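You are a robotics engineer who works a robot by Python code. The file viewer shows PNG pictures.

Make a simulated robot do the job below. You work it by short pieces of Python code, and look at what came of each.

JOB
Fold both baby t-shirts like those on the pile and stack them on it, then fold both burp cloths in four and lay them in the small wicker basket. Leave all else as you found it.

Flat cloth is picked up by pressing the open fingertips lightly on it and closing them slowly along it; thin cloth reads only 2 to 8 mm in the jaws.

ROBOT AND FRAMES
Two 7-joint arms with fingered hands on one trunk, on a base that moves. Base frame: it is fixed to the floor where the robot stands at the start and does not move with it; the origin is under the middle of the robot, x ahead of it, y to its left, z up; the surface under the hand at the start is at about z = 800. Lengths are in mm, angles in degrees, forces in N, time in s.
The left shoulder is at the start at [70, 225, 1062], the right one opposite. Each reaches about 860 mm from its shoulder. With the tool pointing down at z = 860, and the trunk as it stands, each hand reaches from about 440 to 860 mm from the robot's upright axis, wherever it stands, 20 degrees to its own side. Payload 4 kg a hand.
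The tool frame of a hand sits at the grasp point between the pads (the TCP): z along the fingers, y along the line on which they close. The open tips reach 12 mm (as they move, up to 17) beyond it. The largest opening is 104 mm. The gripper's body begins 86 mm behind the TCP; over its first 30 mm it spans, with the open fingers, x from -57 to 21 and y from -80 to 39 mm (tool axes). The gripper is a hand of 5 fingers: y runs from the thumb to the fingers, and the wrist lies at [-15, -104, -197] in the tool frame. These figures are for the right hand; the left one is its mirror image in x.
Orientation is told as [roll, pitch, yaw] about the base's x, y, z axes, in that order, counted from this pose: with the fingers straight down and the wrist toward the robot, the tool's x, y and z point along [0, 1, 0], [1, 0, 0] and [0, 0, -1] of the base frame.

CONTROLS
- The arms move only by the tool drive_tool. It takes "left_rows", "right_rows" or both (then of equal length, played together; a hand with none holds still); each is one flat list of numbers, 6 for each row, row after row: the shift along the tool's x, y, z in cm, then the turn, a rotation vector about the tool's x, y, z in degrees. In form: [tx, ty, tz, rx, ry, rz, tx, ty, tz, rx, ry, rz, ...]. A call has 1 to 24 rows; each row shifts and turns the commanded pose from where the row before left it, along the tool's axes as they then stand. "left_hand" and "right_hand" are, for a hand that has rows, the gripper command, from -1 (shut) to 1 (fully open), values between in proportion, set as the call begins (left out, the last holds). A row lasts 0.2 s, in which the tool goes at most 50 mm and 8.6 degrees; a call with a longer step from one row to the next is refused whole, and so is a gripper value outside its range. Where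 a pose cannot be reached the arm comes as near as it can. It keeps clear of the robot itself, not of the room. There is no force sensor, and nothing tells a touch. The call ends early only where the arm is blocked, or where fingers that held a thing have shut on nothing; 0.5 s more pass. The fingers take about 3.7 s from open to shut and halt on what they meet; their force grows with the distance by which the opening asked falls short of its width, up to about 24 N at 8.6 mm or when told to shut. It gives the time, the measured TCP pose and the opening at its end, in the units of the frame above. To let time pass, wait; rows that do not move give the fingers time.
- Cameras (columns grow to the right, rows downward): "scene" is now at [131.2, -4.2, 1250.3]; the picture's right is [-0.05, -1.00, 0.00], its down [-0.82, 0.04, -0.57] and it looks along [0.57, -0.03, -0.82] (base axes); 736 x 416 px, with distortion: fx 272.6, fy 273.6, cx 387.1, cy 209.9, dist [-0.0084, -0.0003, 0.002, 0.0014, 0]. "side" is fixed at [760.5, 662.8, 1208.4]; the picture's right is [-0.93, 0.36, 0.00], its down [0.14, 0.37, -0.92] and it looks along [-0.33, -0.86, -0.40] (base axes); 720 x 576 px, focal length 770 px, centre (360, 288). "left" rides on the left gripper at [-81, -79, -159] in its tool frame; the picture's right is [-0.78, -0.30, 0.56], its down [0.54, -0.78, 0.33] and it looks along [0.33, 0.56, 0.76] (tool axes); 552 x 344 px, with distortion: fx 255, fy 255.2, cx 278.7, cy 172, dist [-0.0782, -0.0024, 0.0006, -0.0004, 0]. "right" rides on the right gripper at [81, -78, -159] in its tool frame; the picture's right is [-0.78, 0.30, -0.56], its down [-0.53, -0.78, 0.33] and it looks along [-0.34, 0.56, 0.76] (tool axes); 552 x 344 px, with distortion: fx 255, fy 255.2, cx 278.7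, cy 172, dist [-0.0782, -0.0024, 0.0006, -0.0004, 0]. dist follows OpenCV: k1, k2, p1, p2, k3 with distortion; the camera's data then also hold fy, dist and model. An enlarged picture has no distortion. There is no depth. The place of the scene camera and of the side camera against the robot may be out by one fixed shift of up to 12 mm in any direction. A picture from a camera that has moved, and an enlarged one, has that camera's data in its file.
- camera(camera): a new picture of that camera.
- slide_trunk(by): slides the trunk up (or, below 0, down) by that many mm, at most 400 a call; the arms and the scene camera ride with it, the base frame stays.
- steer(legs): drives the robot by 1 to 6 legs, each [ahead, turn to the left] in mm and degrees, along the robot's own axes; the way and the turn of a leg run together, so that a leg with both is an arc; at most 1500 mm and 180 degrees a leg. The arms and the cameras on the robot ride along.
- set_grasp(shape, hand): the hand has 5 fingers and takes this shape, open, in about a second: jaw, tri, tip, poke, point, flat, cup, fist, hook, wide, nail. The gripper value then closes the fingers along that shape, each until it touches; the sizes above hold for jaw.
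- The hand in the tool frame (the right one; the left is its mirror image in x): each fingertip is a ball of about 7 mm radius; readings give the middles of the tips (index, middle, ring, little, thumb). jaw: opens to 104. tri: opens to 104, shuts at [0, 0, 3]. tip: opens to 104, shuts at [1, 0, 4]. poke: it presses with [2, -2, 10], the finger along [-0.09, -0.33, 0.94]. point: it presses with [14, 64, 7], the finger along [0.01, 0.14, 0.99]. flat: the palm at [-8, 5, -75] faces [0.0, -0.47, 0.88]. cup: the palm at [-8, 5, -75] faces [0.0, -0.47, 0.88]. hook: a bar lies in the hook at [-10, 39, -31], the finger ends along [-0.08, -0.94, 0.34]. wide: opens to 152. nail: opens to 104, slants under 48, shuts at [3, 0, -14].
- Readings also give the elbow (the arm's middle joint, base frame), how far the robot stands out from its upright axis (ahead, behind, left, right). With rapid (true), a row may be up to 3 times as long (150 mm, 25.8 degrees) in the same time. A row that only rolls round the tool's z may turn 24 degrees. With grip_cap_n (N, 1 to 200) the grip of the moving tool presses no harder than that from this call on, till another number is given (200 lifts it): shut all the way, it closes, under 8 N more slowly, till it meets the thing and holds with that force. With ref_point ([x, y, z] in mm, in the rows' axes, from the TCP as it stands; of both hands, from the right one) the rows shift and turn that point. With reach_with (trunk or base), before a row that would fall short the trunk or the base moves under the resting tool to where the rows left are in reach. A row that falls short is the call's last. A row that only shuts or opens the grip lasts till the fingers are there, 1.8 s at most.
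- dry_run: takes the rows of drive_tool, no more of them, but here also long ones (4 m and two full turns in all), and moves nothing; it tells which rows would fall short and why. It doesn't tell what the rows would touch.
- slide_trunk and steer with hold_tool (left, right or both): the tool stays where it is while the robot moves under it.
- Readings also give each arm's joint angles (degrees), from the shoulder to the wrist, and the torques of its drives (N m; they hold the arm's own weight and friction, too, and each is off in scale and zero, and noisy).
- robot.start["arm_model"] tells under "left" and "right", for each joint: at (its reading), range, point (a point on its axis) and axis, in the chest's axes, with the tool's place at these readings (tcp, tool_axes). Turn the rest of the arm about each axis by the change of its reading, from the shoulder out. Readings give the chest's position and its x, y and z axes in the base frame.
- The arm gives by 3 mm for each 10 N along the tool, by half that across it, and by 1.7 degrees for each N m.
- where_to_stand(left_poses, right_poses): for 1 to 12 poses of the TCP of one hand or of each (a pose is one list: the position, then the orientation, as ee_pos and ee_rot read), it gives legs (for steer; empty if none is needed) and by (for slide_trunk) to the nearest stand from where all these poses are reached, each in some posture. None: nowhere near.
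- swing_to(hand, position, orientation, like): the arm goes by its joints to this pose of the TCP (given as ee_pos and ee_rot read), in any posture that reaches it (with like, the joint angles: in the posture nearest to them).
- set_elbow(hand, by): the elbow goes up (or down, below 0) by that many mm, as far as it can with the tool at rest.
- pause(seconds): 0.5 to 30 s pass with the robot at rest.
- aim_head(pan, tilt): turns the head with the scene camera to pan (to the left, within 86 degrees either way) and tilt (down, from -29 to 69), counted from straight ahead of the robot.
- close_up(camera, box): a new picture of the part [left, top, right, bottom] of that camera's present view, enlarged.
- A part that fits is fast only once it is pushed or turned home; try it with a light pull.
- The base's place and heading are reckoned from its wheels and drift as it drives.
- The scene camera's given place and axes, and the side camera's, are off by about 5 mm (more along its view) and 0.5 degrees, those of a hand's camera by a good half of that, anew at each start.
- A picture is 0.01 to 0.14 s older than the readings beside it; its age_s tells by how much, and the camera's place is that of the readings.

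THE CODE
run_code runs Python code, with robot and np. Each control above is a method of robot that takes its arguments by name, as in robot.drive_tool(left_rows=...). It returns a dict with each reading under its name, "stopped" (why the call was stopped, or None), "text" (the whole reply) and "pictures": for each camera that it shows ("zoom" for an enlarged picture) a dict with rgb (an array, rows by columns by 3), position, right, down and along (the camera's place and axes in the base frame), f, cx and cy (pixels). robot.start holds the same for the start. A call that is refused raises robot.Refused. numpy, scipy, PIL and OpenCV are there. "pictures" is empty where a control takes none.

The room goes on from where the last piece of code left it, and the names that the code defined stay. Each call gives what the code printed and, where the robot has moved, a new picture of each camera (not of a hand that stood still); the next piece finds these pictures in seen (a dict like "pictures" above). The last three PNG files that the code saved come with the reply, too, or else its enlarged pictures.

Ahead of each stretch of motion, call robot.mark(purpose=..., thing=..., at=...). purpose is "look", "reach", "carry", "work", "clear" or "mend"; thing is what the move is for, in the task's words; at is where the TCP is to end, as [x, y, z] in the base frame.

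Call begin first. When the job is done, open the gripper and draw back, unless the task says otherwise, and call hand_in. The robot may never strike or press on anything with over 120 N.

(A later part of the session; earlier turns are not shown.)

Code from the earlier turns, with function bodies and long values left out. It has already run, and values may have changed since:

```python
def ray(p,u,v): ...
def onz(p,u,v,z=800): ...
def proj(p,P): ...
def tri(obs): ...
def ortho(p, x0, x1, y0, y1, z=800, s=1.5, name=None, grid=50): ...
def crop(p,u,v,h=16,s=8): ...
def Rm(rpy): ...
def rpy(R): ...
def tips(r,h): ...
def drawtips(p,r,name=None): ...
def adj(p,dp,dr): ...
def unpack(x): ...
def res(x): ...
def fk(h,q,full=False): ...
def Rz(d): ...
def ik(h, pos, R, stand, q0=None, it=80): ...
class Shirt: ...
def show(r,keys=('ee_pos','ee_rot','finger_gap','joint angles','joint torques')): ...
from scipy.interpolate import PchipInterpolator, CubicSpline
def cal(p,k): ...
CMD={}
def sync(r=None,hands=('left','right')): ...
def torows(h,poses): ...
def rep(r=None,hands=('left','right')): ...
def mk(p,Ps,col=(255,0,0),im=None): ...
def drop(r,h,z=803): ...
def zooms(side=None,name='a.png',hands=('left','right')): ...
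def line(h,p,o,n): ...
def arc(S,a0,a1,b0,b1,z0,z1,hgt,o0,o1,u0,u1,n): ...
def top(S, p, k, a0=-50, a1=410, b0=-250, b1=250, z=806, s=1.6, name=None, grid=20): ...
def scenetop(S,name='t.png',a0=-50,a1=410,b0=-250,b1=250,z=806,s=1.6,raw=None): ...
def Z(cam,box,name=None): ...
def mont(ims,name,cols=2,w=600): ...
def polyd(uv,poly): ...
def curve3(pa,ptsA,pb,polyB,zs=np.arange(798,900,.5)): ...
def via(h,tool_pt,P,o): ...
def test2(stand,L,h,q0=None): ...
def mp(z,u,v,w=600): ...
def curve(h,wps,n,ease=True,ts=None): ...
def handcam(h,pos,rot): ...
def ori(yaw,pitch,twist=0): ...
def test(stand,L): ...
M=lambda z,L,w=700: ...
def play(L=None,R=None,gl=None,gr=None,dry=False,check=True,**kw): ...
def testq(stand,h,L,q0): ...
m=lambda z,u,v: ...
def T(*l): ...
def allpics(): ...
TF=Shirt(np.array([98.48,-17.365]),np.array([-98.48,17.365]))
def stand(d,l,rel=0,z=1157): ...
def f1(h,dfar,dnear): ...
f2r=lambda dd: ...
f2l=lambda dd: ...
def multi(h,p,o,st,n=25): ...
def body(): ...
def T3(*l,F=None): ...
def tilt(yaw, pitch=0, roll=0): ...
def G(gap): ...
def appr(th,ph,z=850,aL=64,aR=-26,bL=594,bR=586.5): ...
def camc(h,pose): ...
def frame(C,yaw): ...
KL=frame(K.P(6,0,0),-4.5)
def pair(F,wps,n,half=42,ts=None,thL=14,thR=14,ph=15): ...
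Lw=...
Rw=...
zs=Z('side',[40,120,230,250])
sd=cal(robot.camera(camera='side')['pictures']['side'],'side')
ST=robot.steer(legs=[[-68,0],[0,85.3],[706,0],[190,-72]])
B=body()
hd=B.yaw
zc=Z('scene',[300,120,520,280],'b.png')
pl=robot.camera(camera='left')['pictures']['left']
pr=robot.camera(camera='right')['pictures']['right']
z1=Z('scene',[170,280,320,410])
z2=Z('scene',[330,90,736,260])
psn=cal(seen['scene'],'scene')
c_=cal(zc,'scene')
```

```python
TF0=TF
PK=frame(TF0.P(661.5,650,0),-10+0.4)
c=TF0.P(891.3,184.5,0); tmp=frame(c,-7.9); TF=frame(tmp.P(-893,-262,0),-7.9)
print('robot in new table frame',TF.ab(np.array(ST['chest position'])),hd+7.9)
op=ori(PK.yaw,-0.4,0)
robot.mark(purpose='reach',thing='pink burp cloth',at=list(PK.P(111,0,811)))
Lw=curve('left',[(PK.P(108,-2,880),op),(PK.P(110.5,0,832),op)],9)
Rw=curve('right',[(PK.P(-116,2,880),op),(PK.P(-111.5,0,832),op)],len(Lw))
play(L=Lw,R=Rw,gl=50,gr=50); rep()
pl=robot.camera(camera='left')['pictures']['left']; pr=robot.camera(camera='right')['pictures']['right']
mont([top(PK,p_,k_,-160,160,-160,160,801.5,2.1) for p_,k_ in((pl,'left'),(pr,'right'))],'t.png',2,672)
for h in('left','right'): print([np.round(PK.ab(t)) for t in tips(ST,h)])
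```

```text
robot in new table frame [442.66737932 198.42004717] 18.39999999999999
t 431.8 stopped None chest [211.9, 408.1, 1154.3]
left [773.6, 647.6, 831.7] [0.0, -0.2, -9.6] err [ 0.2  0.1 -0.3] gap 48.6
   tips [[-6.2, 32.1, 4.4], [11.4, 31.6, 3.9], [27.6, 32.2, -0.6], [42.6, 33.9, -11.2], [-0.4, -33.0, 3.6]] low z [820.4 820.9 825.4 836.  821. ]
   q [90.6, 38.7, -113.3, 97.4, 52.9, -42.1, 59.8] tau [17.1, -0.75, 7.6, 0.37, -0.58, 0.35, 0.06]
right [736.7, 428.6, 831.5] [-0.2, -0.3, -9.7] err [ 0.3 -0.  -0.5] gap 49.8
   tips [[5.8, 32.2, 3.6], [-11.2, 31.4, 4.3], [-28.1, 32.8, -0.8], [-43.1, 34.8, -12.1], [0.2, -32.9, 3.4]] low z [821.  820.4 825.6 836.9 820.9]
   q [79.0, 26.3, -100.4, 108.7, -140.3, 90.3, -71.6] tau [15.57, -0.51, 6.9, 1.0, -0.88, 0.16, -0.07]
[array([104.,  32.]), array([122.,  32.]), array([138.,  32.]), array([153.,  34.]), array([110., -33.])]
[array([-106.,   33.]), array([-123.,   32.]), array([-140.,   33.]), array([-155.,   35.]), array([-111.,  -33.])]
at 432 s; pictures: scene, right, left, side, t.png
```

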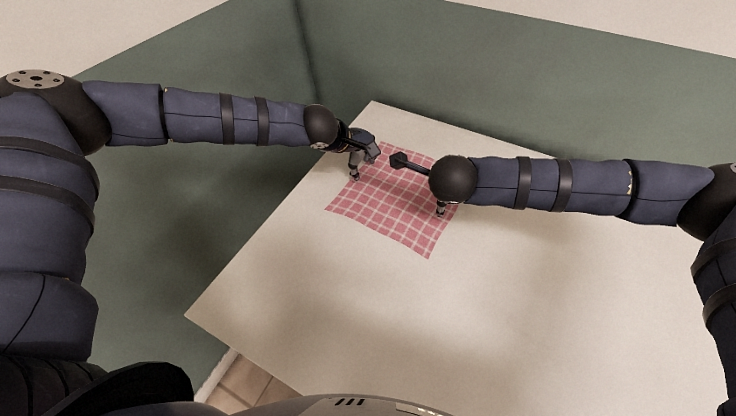

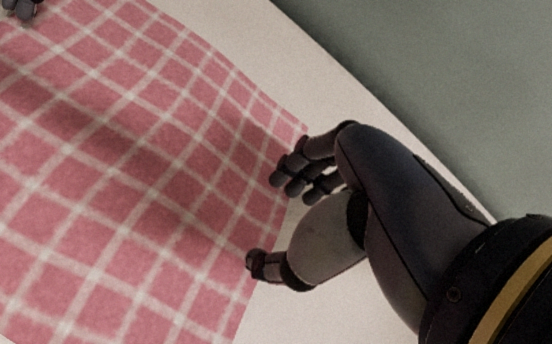

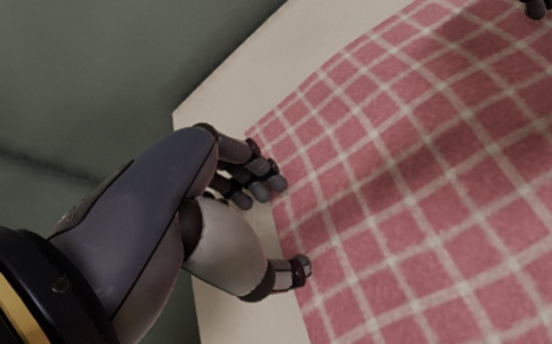

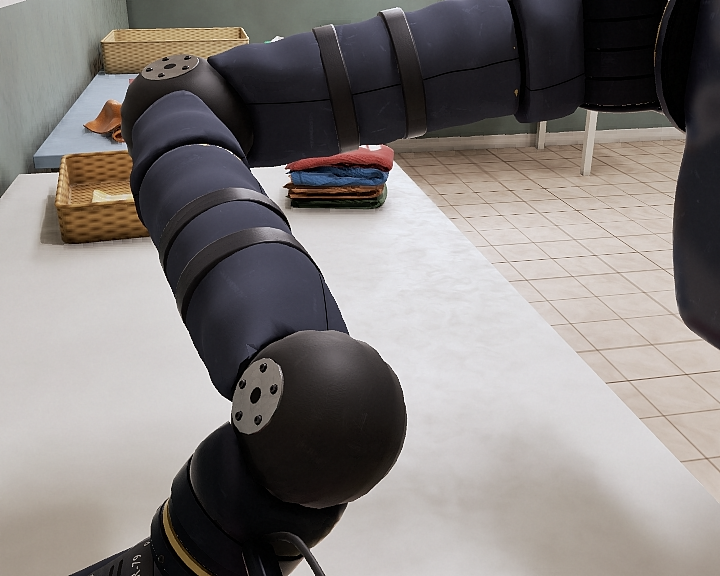

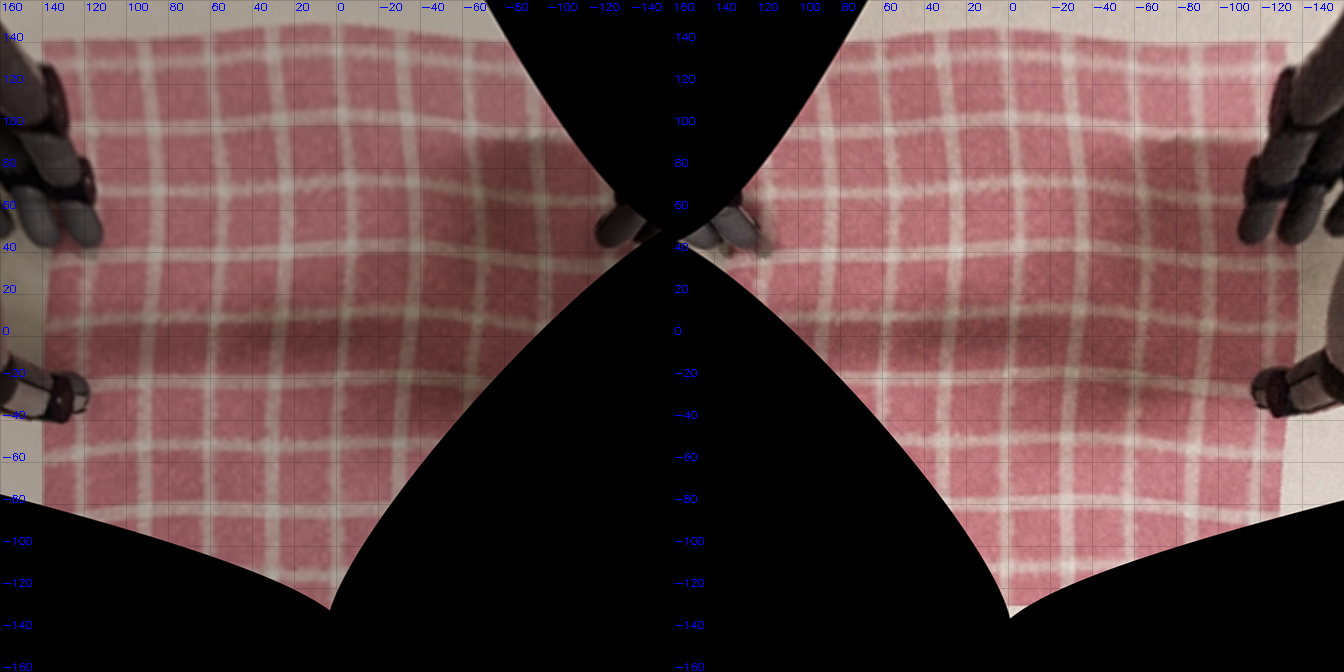

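```python
play(L=curve('left',[(PK.P(110.5,4.5,810.2),op)],4),R=curve('right',[(PK.P(-111,1.5,810.4),op)],4)); rep()
robot.mark(purpose='work',thing='pink burp cloth',at=list(PK.P(106,0,975)))
o1=ori(PK.yaw,-1.5,0)
Lw=line('left',PK.P(108.5,4.5,810.6),o1,9); Rw=line('right',PK.P(-109,1.5,810.8),o1,9); Lw+=Lw[-1:]*2; Rw+=Rw[-1:]*2
play(L=Lw,R=Rw,gl=0,gr=0); rep()
zl=Z('left',[220,130,440,310]); zr=Z('right',[110,130,330,310]); zc=Z('scene',[315,130,480,270])
mont([zl,zr,zc],'m.png',2,700)
```

```text
t 433.0 stopped None chest [211.1, 407.9, 1154.4]
left [778.1, 646.3, 811.9] [0.0, -0.3, -9.6] err [ 0.2 -0.5  1.7] gap 48.6
   tips [[-6.2, 32.1, 4.4], [11.2, 30.8, 4.4], [27.6, 32.2, -0.6], [42.6, 33.9, -11.2], [-0.4, -33.0, 3.6]] low z [800.7 800.7 805.7 816.3 801.1]
   q [87.8, 37.4, -113.1, 94.7, 50.7, -40.6, 60.3] tau [15.89, -0.34, 6.31, -0.08, -0.29, 0.2, -0.05]
right [737.9, 429.2, 811.8] [-0.2, -0.4, -9.6] err [-0.1  0.3  1.4] gap 49.8
   tips [[5.8, 32.2, 3.6], [-11.2, 31.4, 4.3], [-28.1, 32.8, -0.8], [-43.1, 34.8, -12.1], [0.2, -32.9, 3.4]] low z [801.4 800.8 805.9 817.3 801.2]
   q [77.2, 25.7, -101.7, 106.7, -142.4, 88.4, -71.0] tau [14.91, -0.2, 6.36, 1.43, -0.41, 0.14, -0.06]
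t 435.7 stopped None chest [210.8, 407.9, 1154.2]
left [777.6, 643.8, 813.2] [-0.1, -1.5, -9.7] err [ 0.1 -1.   2.6] gap 0.0
   tips [[-6.0, 3.6, 4.1], [10.8, 2.5, 3.8], [28.7, -0.1, -0.1], [42.6, 1.9, -12.1], [0.9, -10.2, 3.6]] low z [802.2 802.4 806.2 818.3 802.3]
   q [87.3, 37.9, -112.5, 95.7, 48.3, -40.6, 62.0] tau [14.78, 0.41, 5.16, -0.2, -0.4, -0.11, -0.08]
right [737.6, 430.9, 812.8] [0.0, -1.3, -9.5] err [-0.7  0.   2. ] gap 0.0
   tips [[7.3, 1.2, 4.2], [-9.8, 0.9, 4.4], [-27.7, -0.4, 1.5], [-41.9, 1.0, -11.4], [-0.2, -10.5, 4.3]] low z [801.6 801.4 804.3 817.2 801.3]
   q [77.2, 25.4, -102.0, 107.0, -143.3, 88.8, -70.4] tau [13.18, 0.04, 5.47, 0.95, -0.47, 0.26, -0.06]
at 436 s; pictures: scene, right, left, side, m.png
```

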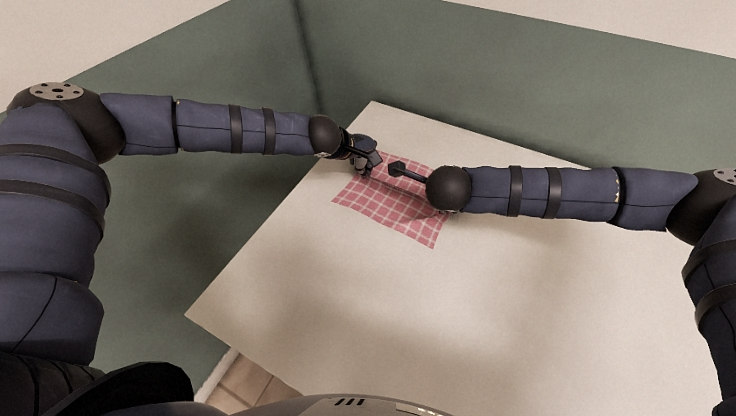

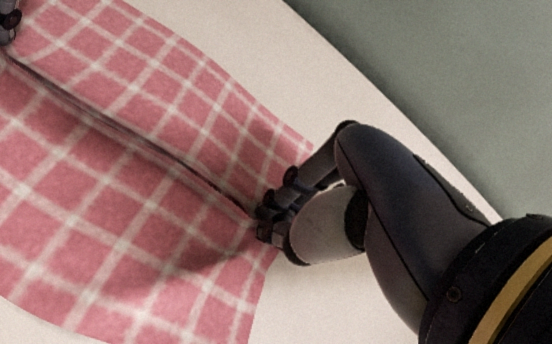

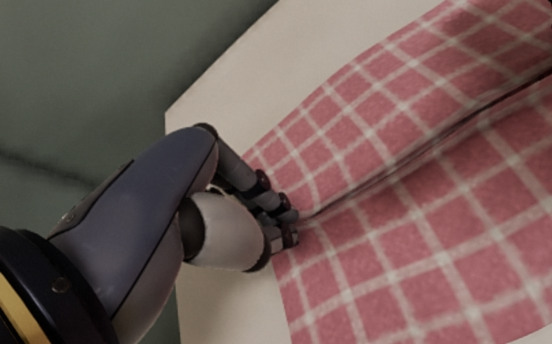

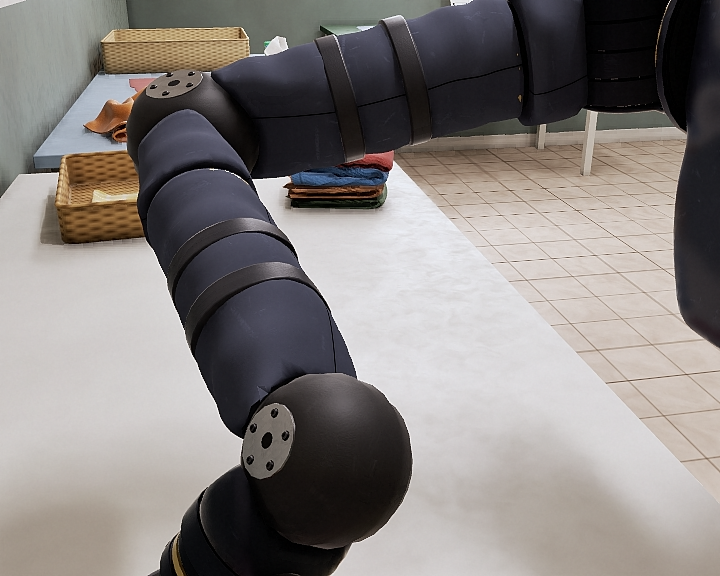

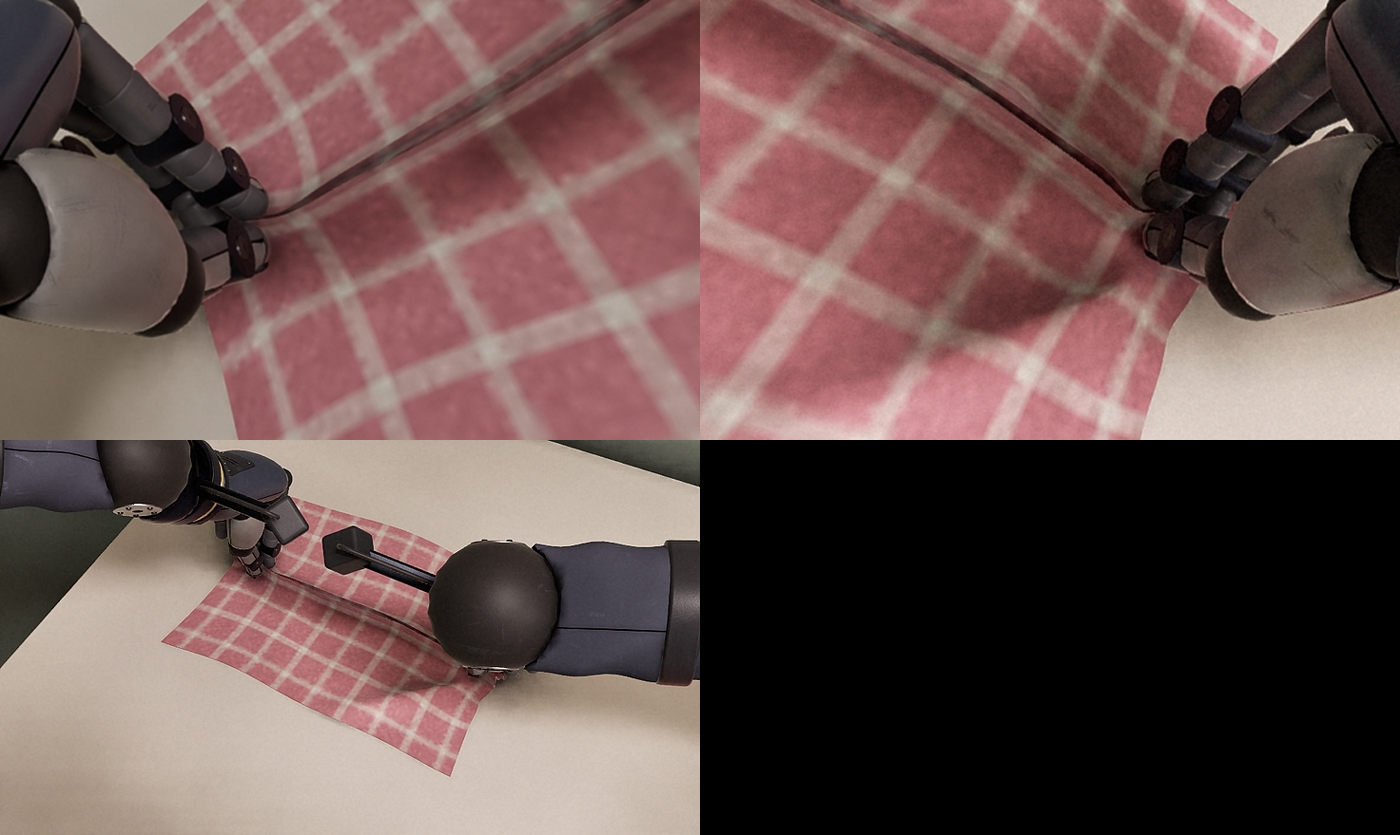

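```python
o1=ori(PK.yaw,-2,0)
play(L=curve('left',[(PK.P(106.5,4,865),o1)],7),R=curve('right',[(PK.P(-107,2,865),o1)],7)); rep()
zl=Z('left',[220,130,440,310]); zr=Z('right',[110,130,330,310]); zc=Z('scene',[315,120,480,260])
mont([zl,zr,zc],'m.png',2,700)
```

```text
t 437.7 stopped None chest [211.8, 408.2, 1152.8]
left [776.4, 642.3, 865.1] [0.2, -1.7, -9.6] err [-0.3 -0.6  0.1] gap 0.0
   tips [[-7.4, 5.3, 4.5], [12.4, 3.2, 3.7], [28.7, -0.1, -0.1], [42.6, 1.9, -12.1], [1.2, -8.3, 2.3]] low z [853.7 854.5 858.3 870.4 855.6]
   q [94.1, 39.4, -112.2, 100.0, 54.7, -44.3, 59.6] tau [16.73, -1.33, 7.26, -0.43, -0.46, 0.43, 0.03]
right [738.6, 432.9, 864.7] [-0.2, -1.9, -9.6] err [-0.5  0.2 -0.3] gap 0.0
   tips [[7.3, 1.2, 4.2], [-9.8, 0.9, 4.4], [-27.7, -0.4, 1.5], [-41.9, 1.0, -11.4], [-0.6, -10.5, 2.9]] low z [853.5 853.4 856.3 869.3 854.5]
   q [82.2, 25.9, -98.5, 110.5, -137.9, 93.4, -72.2] tau [16.44, 0.34, 7.26, 1.06, -0.81, 0.25, -0.08]
at 438 s; pictures: scene, right, left, side, m.png
```

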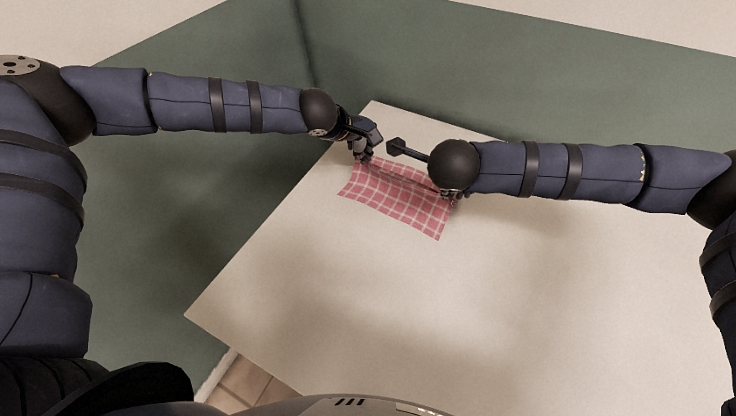

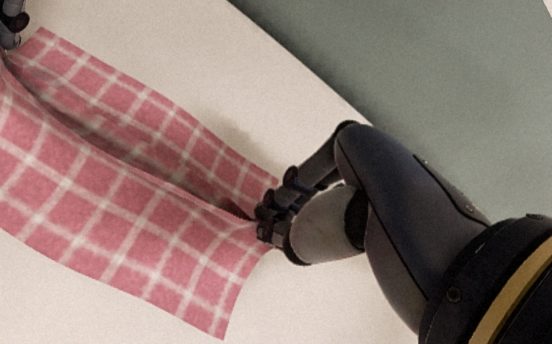

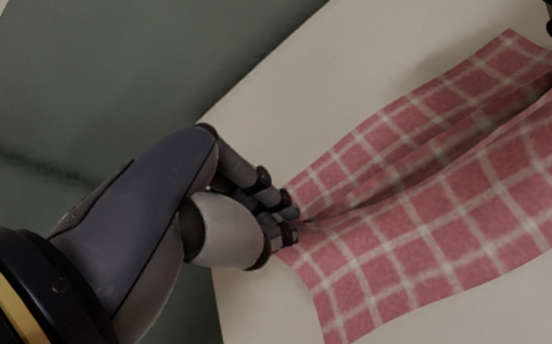

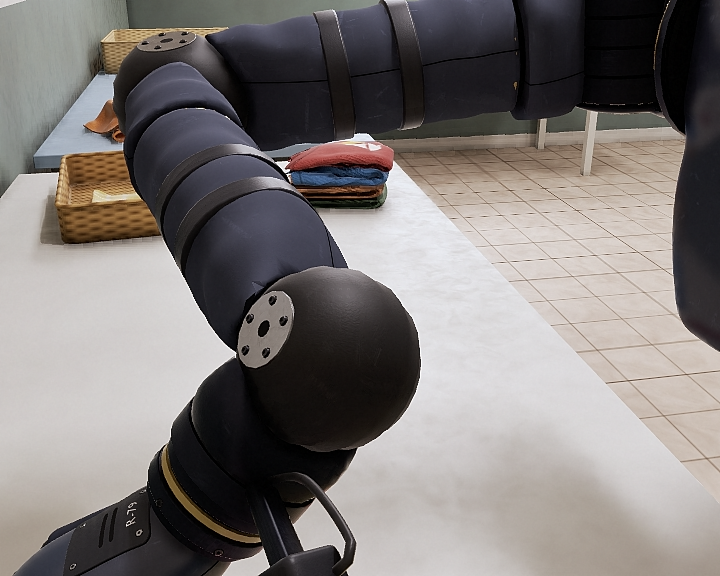

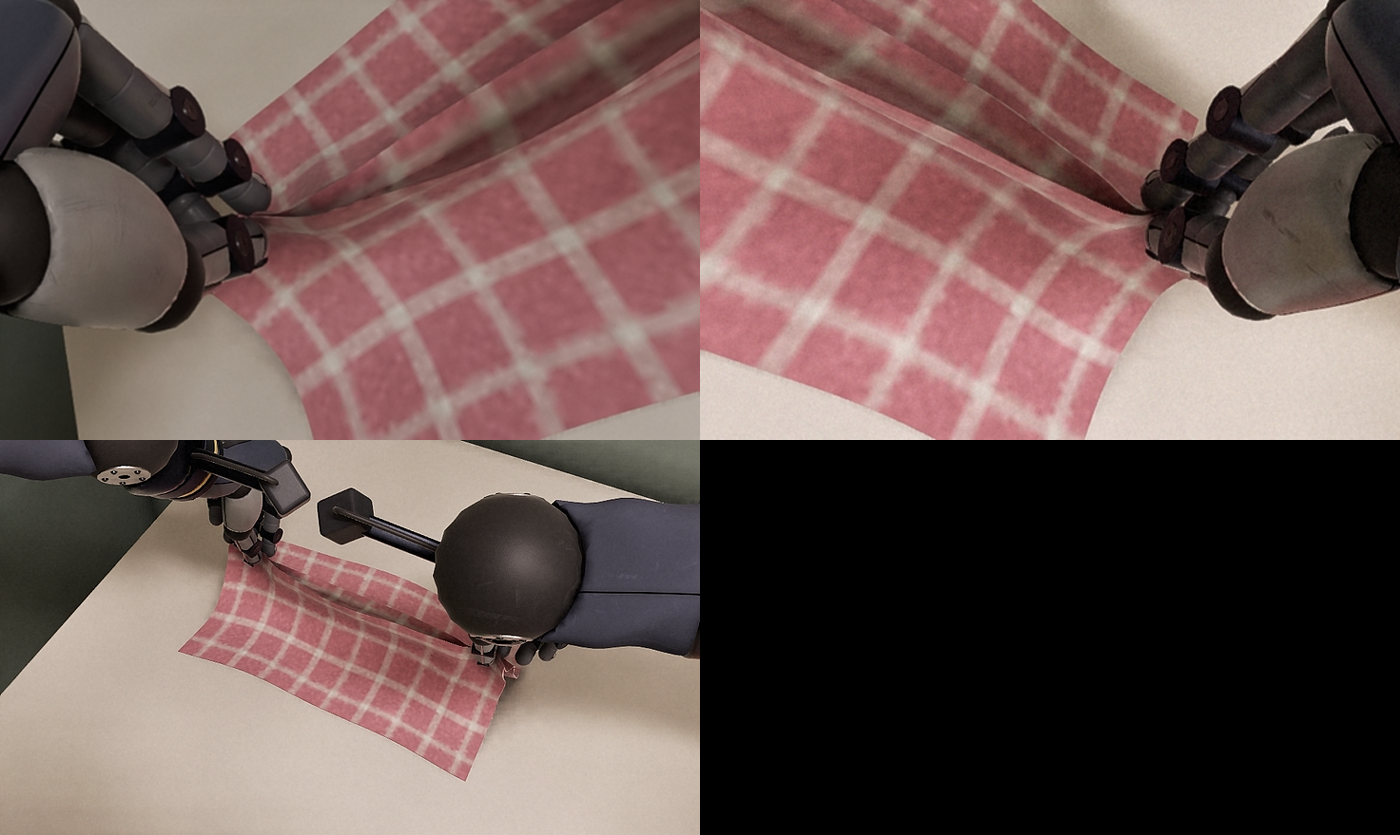

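```python
def pair2(wps,n,half,ts=None):
    # wps: (centre xyz, yaw, pitch); constant spacing
    c0=(CMD['left'][0]+CMD['right'][0])/2; d=CMD['left'][0]-CMD['right'][0]; y0=np.degrees(np.arctan2(d[1],d[0]))-90; h0=np.linalg.norm(d[:2])/2
    e0=rpy(CMD['left'][1])
    X=np.array([[*c0,y0,e0[1],h0,e0[2]-y0]]+[[*c,y,p,half,0] for c,y,p in wps],float)
    if ts is None:
        dd=np.linalg.norm(np.diff(X[:,:3],axis=0),axis=1)+1e-3; ts=np.concatenate([[0],np.cumsum(dd)])/dd.sum()
    f=PchipInterpolator(ts,X); u=np.arange(1,n+1)/n; u=.35*u+.65*(1-np.cos(np.pi*u))/2
    Lw=[];Rw=[]
    for x in f(u):
        av=np.array([-np.sin(np.radians(x[3])),np.cos(np.radians(x[3])),0]); R_=Rm(ori(x[3]+x[6],x[4],0))
        Lw.append((x[:3]+x[5]*av,R_)); Rw.append((x[:3]-x[5]*av,R_))
    return Lw,Rw
Lw,Rw=pair2([(PK.P(0,3,935),PK.yaw,-3),(B.P(0,650,972),hd,-8)],14,107,ts=[0,.45,1])
robot.mark(purpose='work',thing='pink burp cloth',at=[float(v) for v in Lw[-1][0]])
play(L=Lw,R=Rw); rep()
zl=Z('left',[220,100,552,344]); zr=Z('right',[0,100,330,344]); zc=Z('scene',[330,70,500,200])
mont([zl,zr,zc],'m.png',2,700)
```

```text
t 441.1 stopped None chest [211.8, 408.2, 1155.6]
left [831.4, 631.7, 971.6] [0.3, -8.1, 10.3] err [ 0.2 -0.4 -0.4] gap 0.0
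   tips [[-7.4, 5.3, 4.5], [12.4, 3.2, 3.7], [28.7, -0.1, -0.1], [42.6, 1.9, -12.1], [1.2, -8.3, 2.3]] low z [960.9 961.5 964.8 977.1 961.2]
   q [102.3, 31.0, -107.5, 95.3, 54.6, -61.7, 77.6] tau [17.97, -1.12, 7.4, -0.7, -0.85, 0.24, -0.02]
right [870.8, 421.3, 971.5] [0.1, -8.1, 10.4] err [ 0.6 -0.3 -0.5] gap 0.0
   tips [[7.3, 1.2, 4.2], [-9.8, 0.9, 4.4], [-27.7, -0.4, 1.5], [-41.9, 1.0, -11.4], [-1.0, -9.6, 3.4]] low z [960.5 960.3 962.9 975.9 959.8]
   q [91.5, 33.1, -92.7, 95.4, -131.0, 69.3, -108.7] tau [17.17, 0.35, 7.93, 0.25, -1.0, -0.25, 0.01]
at 441 s; pictures: scene, right, left, side, m.png
```

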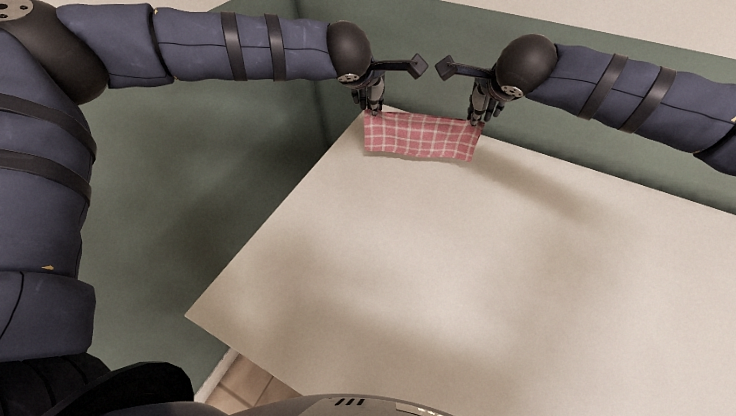

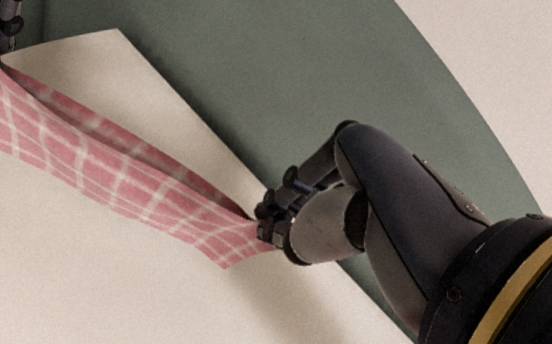

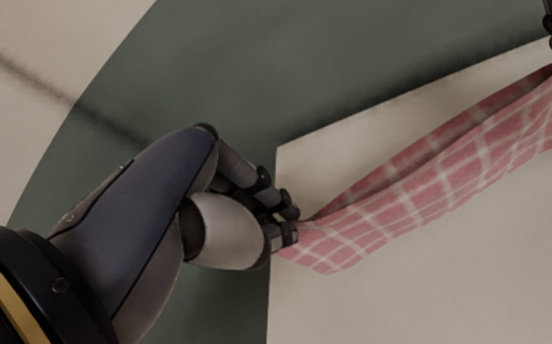

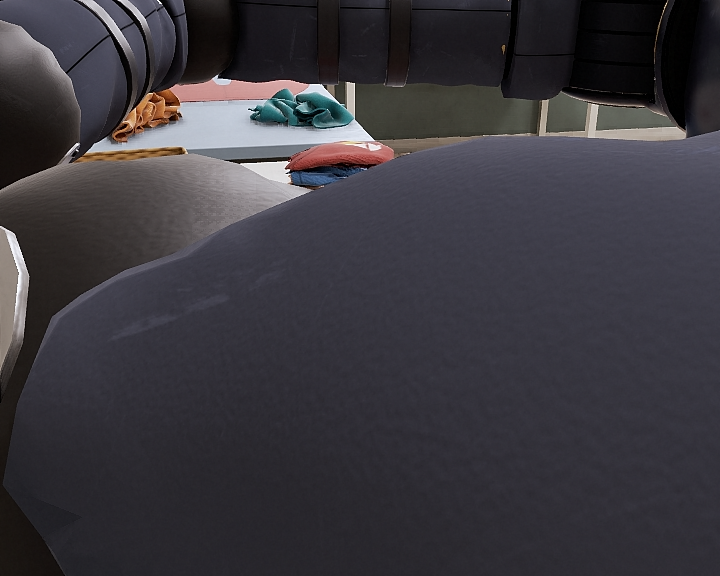

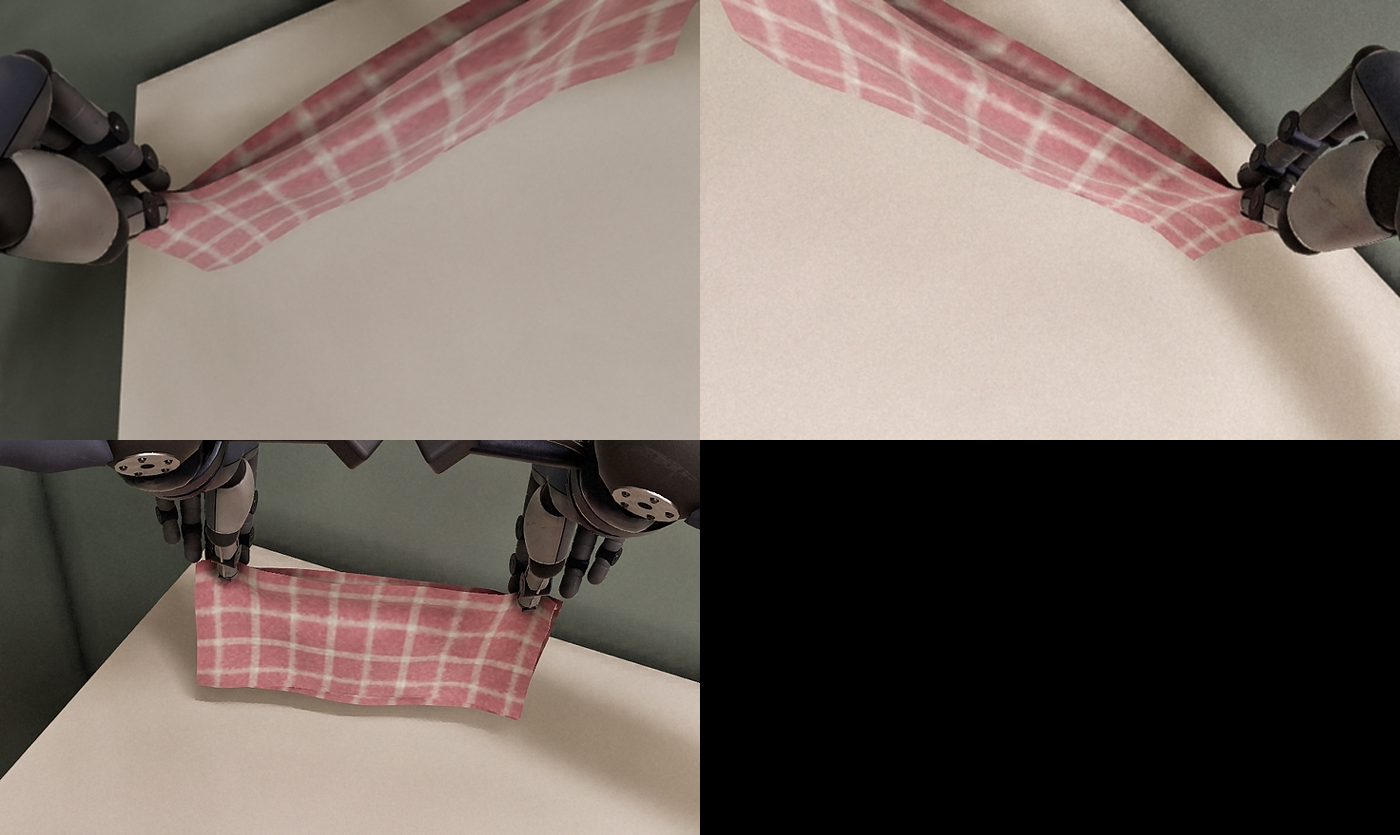

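```python
robot.mark(purpose='carry',thing='pink burp cloth',at=list(TF.P(100,600,822)))
ST=robot.steer(legs=[[-74,0],[0,-61.5]]); sync(); rep()
B=body(); hd=B.yaw
print(TF.ab(np.array(ST['chest position'])),hd-TF.yaw,B.ab(CMD['left'][0]),B.ab(CMD['right'][0]))
zs=Z('side',[130,120,480,330],'a.png'); zc=Z('scene',[330,70,500,200],'b.png')
```

```text
t 445.2 stopped None chest [139.6, 394.2, 1155.6]
left [624.4, -51.2, 971.2] [0.3, -8.1, -52.1] err [0. 0. 0.] gap 0.0
   tips [[-7.4, 5.3, 4.5], [12.4, 3.2, 3.7], [28.7, -0.1, -0.1], [42.6, 1.9, -12.1], [1.2, -8.3, 2.3]] low z [960.5 961.1 964.4 976.7 960.8]
   q [102.3, 31.0, -107.4, 95.4, 54.5, -61.8, 77.6] tau [18.33, -0.69, 7.8, -1.01, -0.8, 0.25, 0.04]
right [456.5, -182.8, 972.0] [0.2, -8.1, -52.0] err [0. 0. 0.] gap 0.0
   tips [[7.3, 1.2, 4.2], [-9.8, 0.9, 4.4], [-27.7, -0.4, 1.5], [-41.9, 1.0, -11.4], [-0.2, -9.9, 3.2]] low z [961.  960.7 963.4 976.3 960.4]
   q [91.6, 33.1, -92.7, 95.6, -131.0, 69.4, -108.6] tau [17.35, 0.44, 7.81, -0.41, -0.99, -0.36, -0.05]
[418.70613763 129.05507837] -43.8 [104.41000367 650.00827005] [-108.91686952  649.22394097]
at 445 s; pictures: scene, right, left, side, a.png, b.png
```

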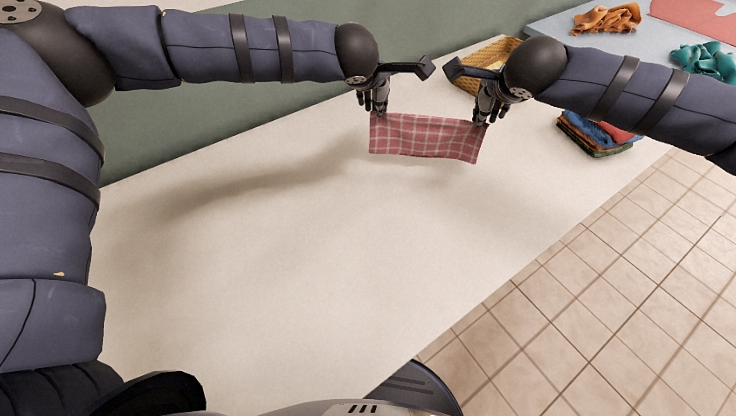

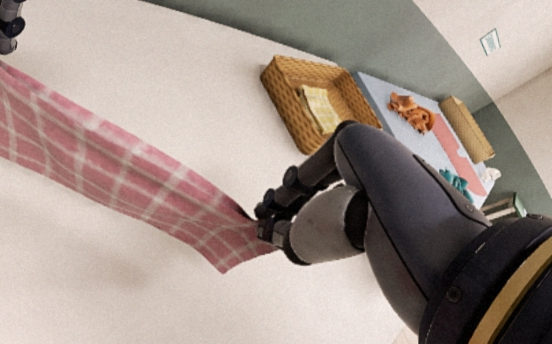

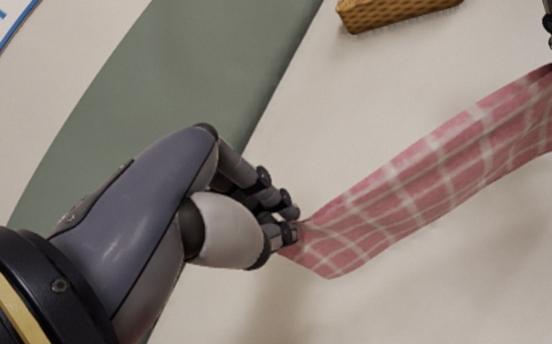

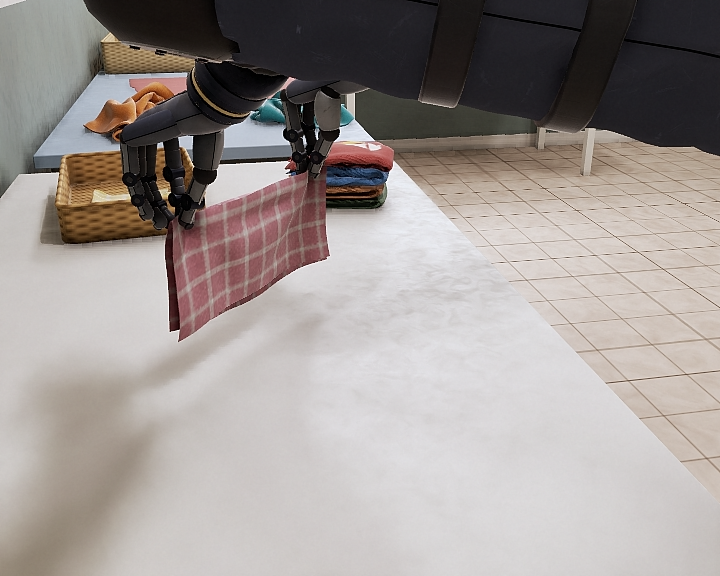

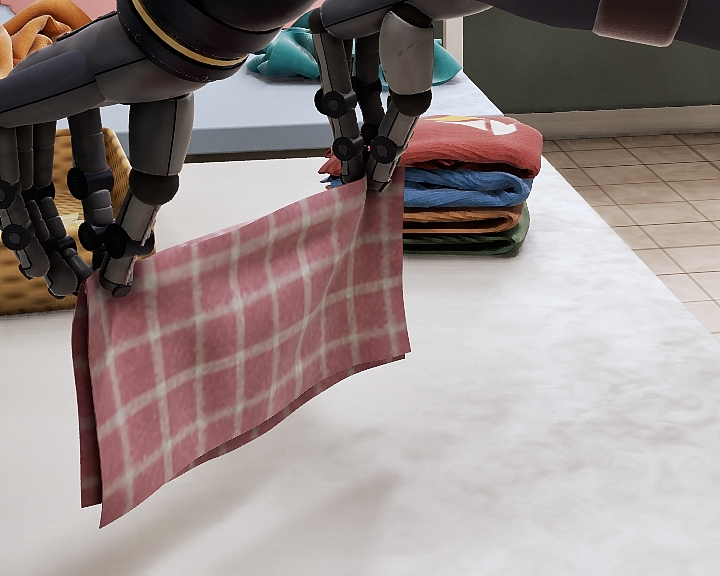

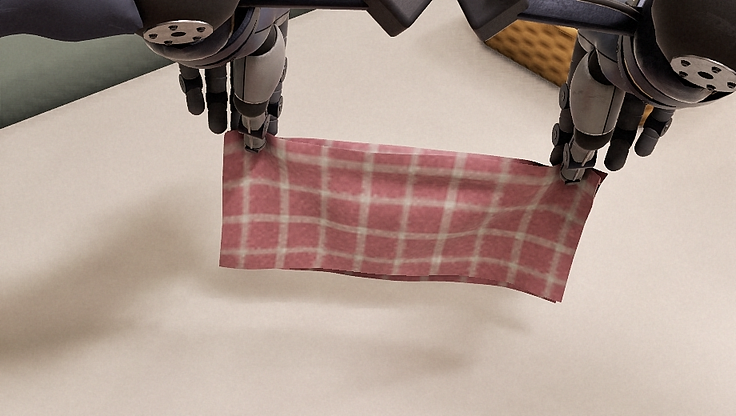

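```python
Lw,Rw=pair2([(B.P(-2,662,934),hd,-14),(B.P(-2,634,906),hd,-18),(B.P(-2,590,868),hd,-22),(B.P(-2,560,838),hd,-24),(B.P(-2,548,822),hd,-24)],13,107.5)
robot.mark(purpose='work',thing='pink burp cloth',at=[float(v) for v in Lw[-1][0]])
play(L=Lw,R=Rw); rep()
zs=Z('side',[170,200,470,400]); zc=Z('scene',[330,130,500,260]); pl=robot.camera(camera='left')['pictures']['left']; pr=robot.camera(camera='right')['pictures']['right']
mont([pl,pr,zs,zc],'m.png',2,700)
```

```text
Traceback (most recent call last):
  File "code167", line 3, in <module>
    play(L=Lw,R=Rw); rep()
    ~~~~^^^^^^^^^^^
  File "code84", line 7, in play
    if not t.startswith('every'): raise RuntimeError(t)
                                  ^^^^^^^^^^^^^^^^^^^^^
RuntimeError: right hand would fall short: row 11 (row 11: joint 3, 5 at its end (1 is at the shoulder); short by 15.0 mm and 1.0 degrees; another posture of the arm reaches the last pose; with reach_with the robot looks for a place from which the rows are in reach)
left fingertips at the last pose, as now bent (base frame): [[560.0, 20.0, 819.0], [575.0, 34.0, 819.0], [584.0, 47.0, 822.0], [593.0, 58.0, 834.0], [559.0, 35.0, 816.0]]
right fingertips at the last pose, as now bent (base frame): [[400.0, -102.0, 819.0], [387.0, -111.0, 819.0], [371.0, -122.0, 821.0], [357.0, -127.0, 833.0], [388.0, -98.0, 815.0]]
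at 445 s; pictures: scene, side
```

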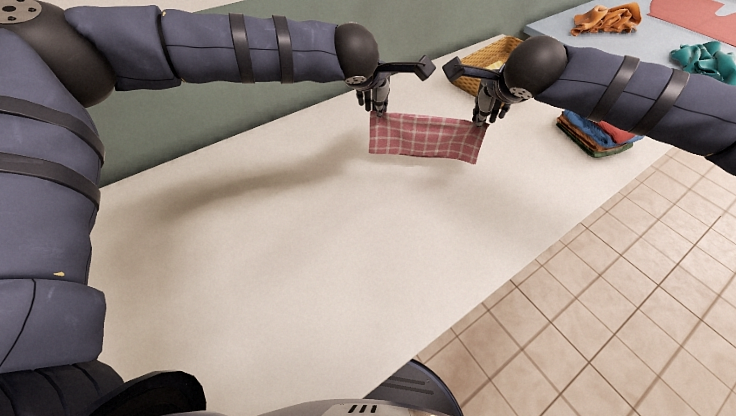

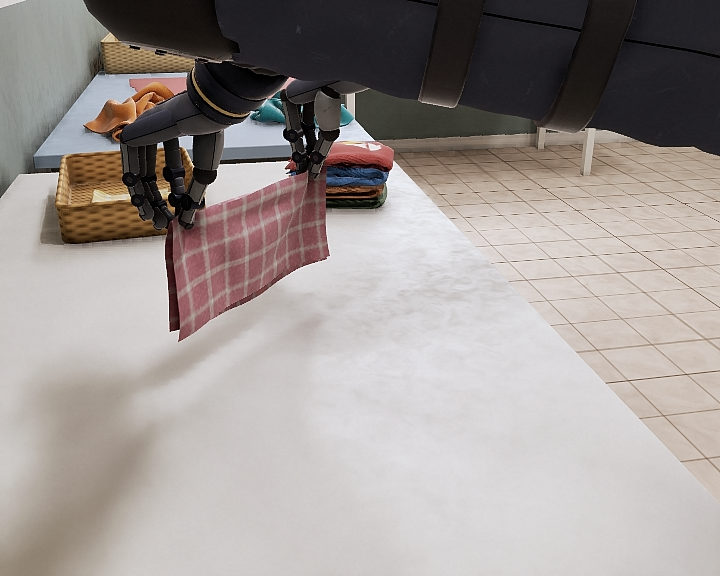

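```python
for pe,a_ in ((-16,15),(-12,15),(-8,10)):
    Lw,Rw=pair2([(B.P(a_,664,934),hd,-10),(B.P(a_,636,906),hd,(pe-10)/2),(B.P(a_,592,868),hd,pe),(B.P(a_,562,838),hd,pe),(B.P(a_,550,820),hd,pe)],13,107.5)
    t=play(L=Lw,R=Rw,dry=True); print(pe,t[:120])
    if t.startswith('every'): break
robot.mark(purpose='work',thing='pink burp cloth',at=[float(v) for v in Lw[-1][0]])
play(L=Lw,R=Rw); rep()
zs=Z('side',[170,200,470,400]); zc=Z('scene',[320,130,490,260]); pl=robot.camera(camera='left')['pictures']['left']; pr=robot.camera(camera='right')['pictures']['right']
mont([pl,pr,zs,zc],'m.png',2,700)
```

```text
-16 every row is in reach
left fingertips at the last pose, as now bent (base frame): [[575.0, 29.0, 816.0], [589.0, 43.0, 8
t 448.5 stopped None chest [139.2, 394.1, 1155.2]
left [576.1, 38.5, 820.4] [-0.3, -15.9, -51.5] err [-0.5  0.   0.4] gap 0.0
   tips [[-7.4, 5.3, 4.5], [12.4, 3.2, 3.7], [28.7, -0.1, -0.1], [42.6, 1.9, -12.1], [1.2, -8.3, 2.3]] low z [810.6 810.7 813.3 825.3 808.9]
   q [83.1, 37.9, -115.5, 114.8, 13.9, -69.7, 105.8] tau [14.5, -0.41, 6.08, 1.34, -0.81, -0.17, -0.05]
right [407.6, -94.7, 820.2] [-0.2, -16.0, -51.5] err [-0.3  0.1  0.2] gap 0.0
   tips [[7.3, 1.2, 4.2], [-9.8, 0.9, 4.4], [-27.7, -0.4, 1.5], [-41.9, 1.0, -11.4], [-0.2, -9.9, 3.2]] low z [809.5 809.3 811.7 824.6 807.4]
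   q [85.4, 31.3, -118.1, 112.9, -163.8, 72.0, -70.7] tau [14.77, -0.05, 6.89, 0.71, -0.86, 0.34, -0.11]
at 448 s; pictures: scene, right, left, side, m.png
```

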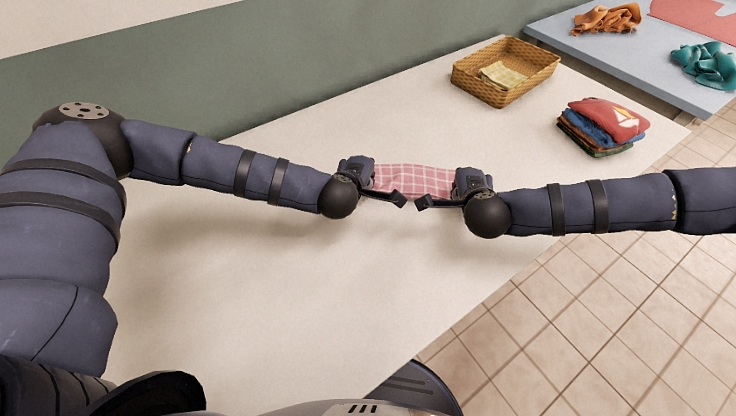

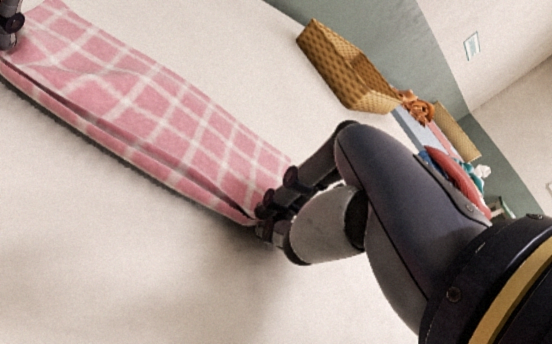

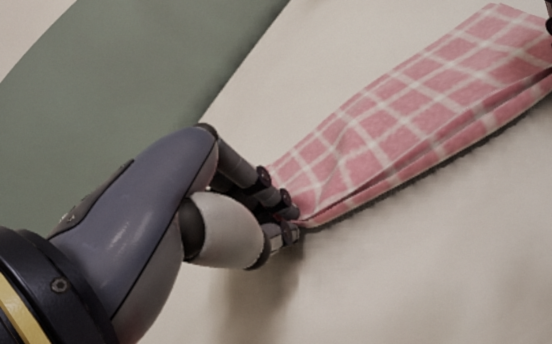

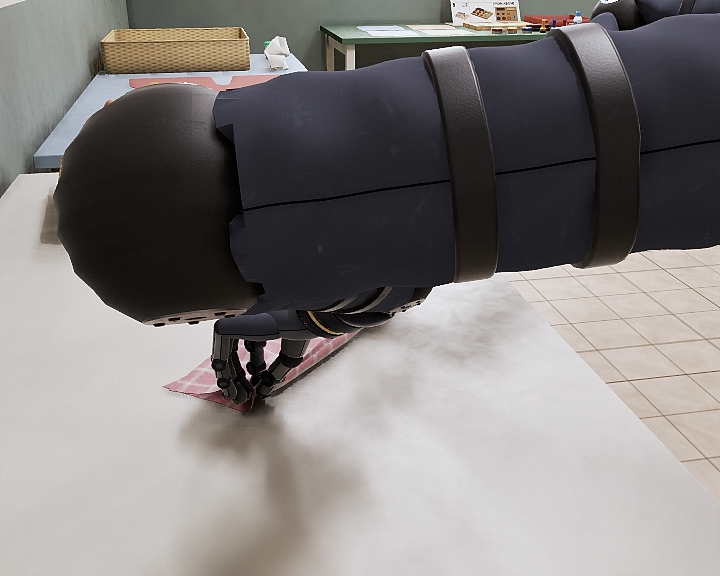

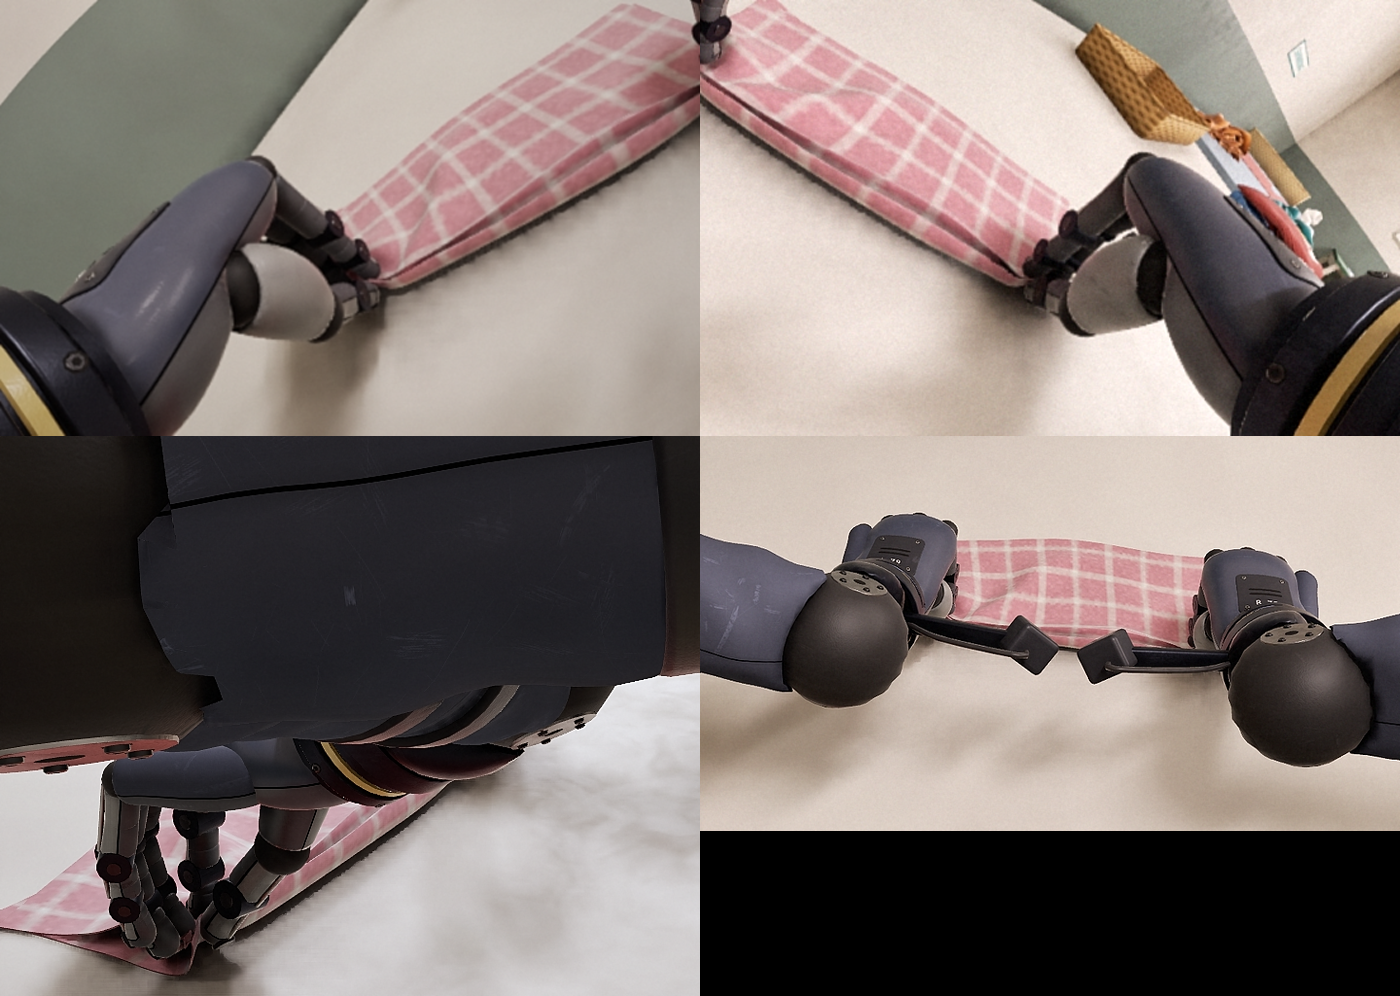

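```python
robot.mark(purpose='clear',thing='pink burp cloth',at=list(B.P(125,545,940)))
Lw,Rw=pair2([(B.P(15,549,822),hd,-14)],5,107.5)
play(L=Lw,R=Rw,gl=26,gr=26)
Lw,Rw=pair2([(B.P(15,545,860),hd,-8),(B.P(10,545,945),hd,-3)],8,112)
play(L=Lw,R=Rw); rep()
zs=Z('side',[150,270,400,430]); zc=Z('scene',[320,130,490,260]); pl=robot.camera(camera='left')['pictures']['left']; pr=robot.camera(camera='right')['pictures']['right']
mont([pl,pr,zs,zc],'m.png',2,700)
mont([top(B,p_,k_,-160,190,490,710,805,2.0) for p_,k_ in((pl,'left'),(pr,'right'))],'t.png',2,700)
```

```text
t 451.6 stopped None chest [139.1, 394.1, 1154.8]
left [572.5, 42.1, 945.6] [-0.1, -3.3, -51.5] err [-0.6 -0.   0.6] gap 26.2
   tips [[-5.8, 20.0, 4.5], [11.4, 20.1, 3.5], [28.2, 20.8, 0.4], [43.0, 22.8, -13.0], [-0.1, -21.0, 2.3]] low z [935.3 936.2 939.3 952.8 935.1]
   q [101.4, 40.5, -106.9, 116.8, 52.2, -70.8, 86.6] tau [15.61, -1.93, 7.19, -0.27, -0.79, 0.0, 0.08]
right [397.0, -96.4, 944.4] [-0.1, -3.2, -51.7] err [-0.3  0.3 -0.6] gap 27.0
   tips [[6.0, 19.6, 3.8], [-10.8, 19.5, 4.6], [-27.2, 20.1, 0.1], [-43.1, 22.2, -12.1], [-0.1, -21.7, 2.5]] low z [934.7 933.9 938.5 950.8 933.7]
   q [103.6, 35.9, -109.5, 115.4, -126.7, 70.3, -90.2] tau [15.67, -0.32, 7.78, -0.6, -0.77, 0.06, -0.1]
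at 452 s; pictures: scene, right, left, side, m.png, t.png
```

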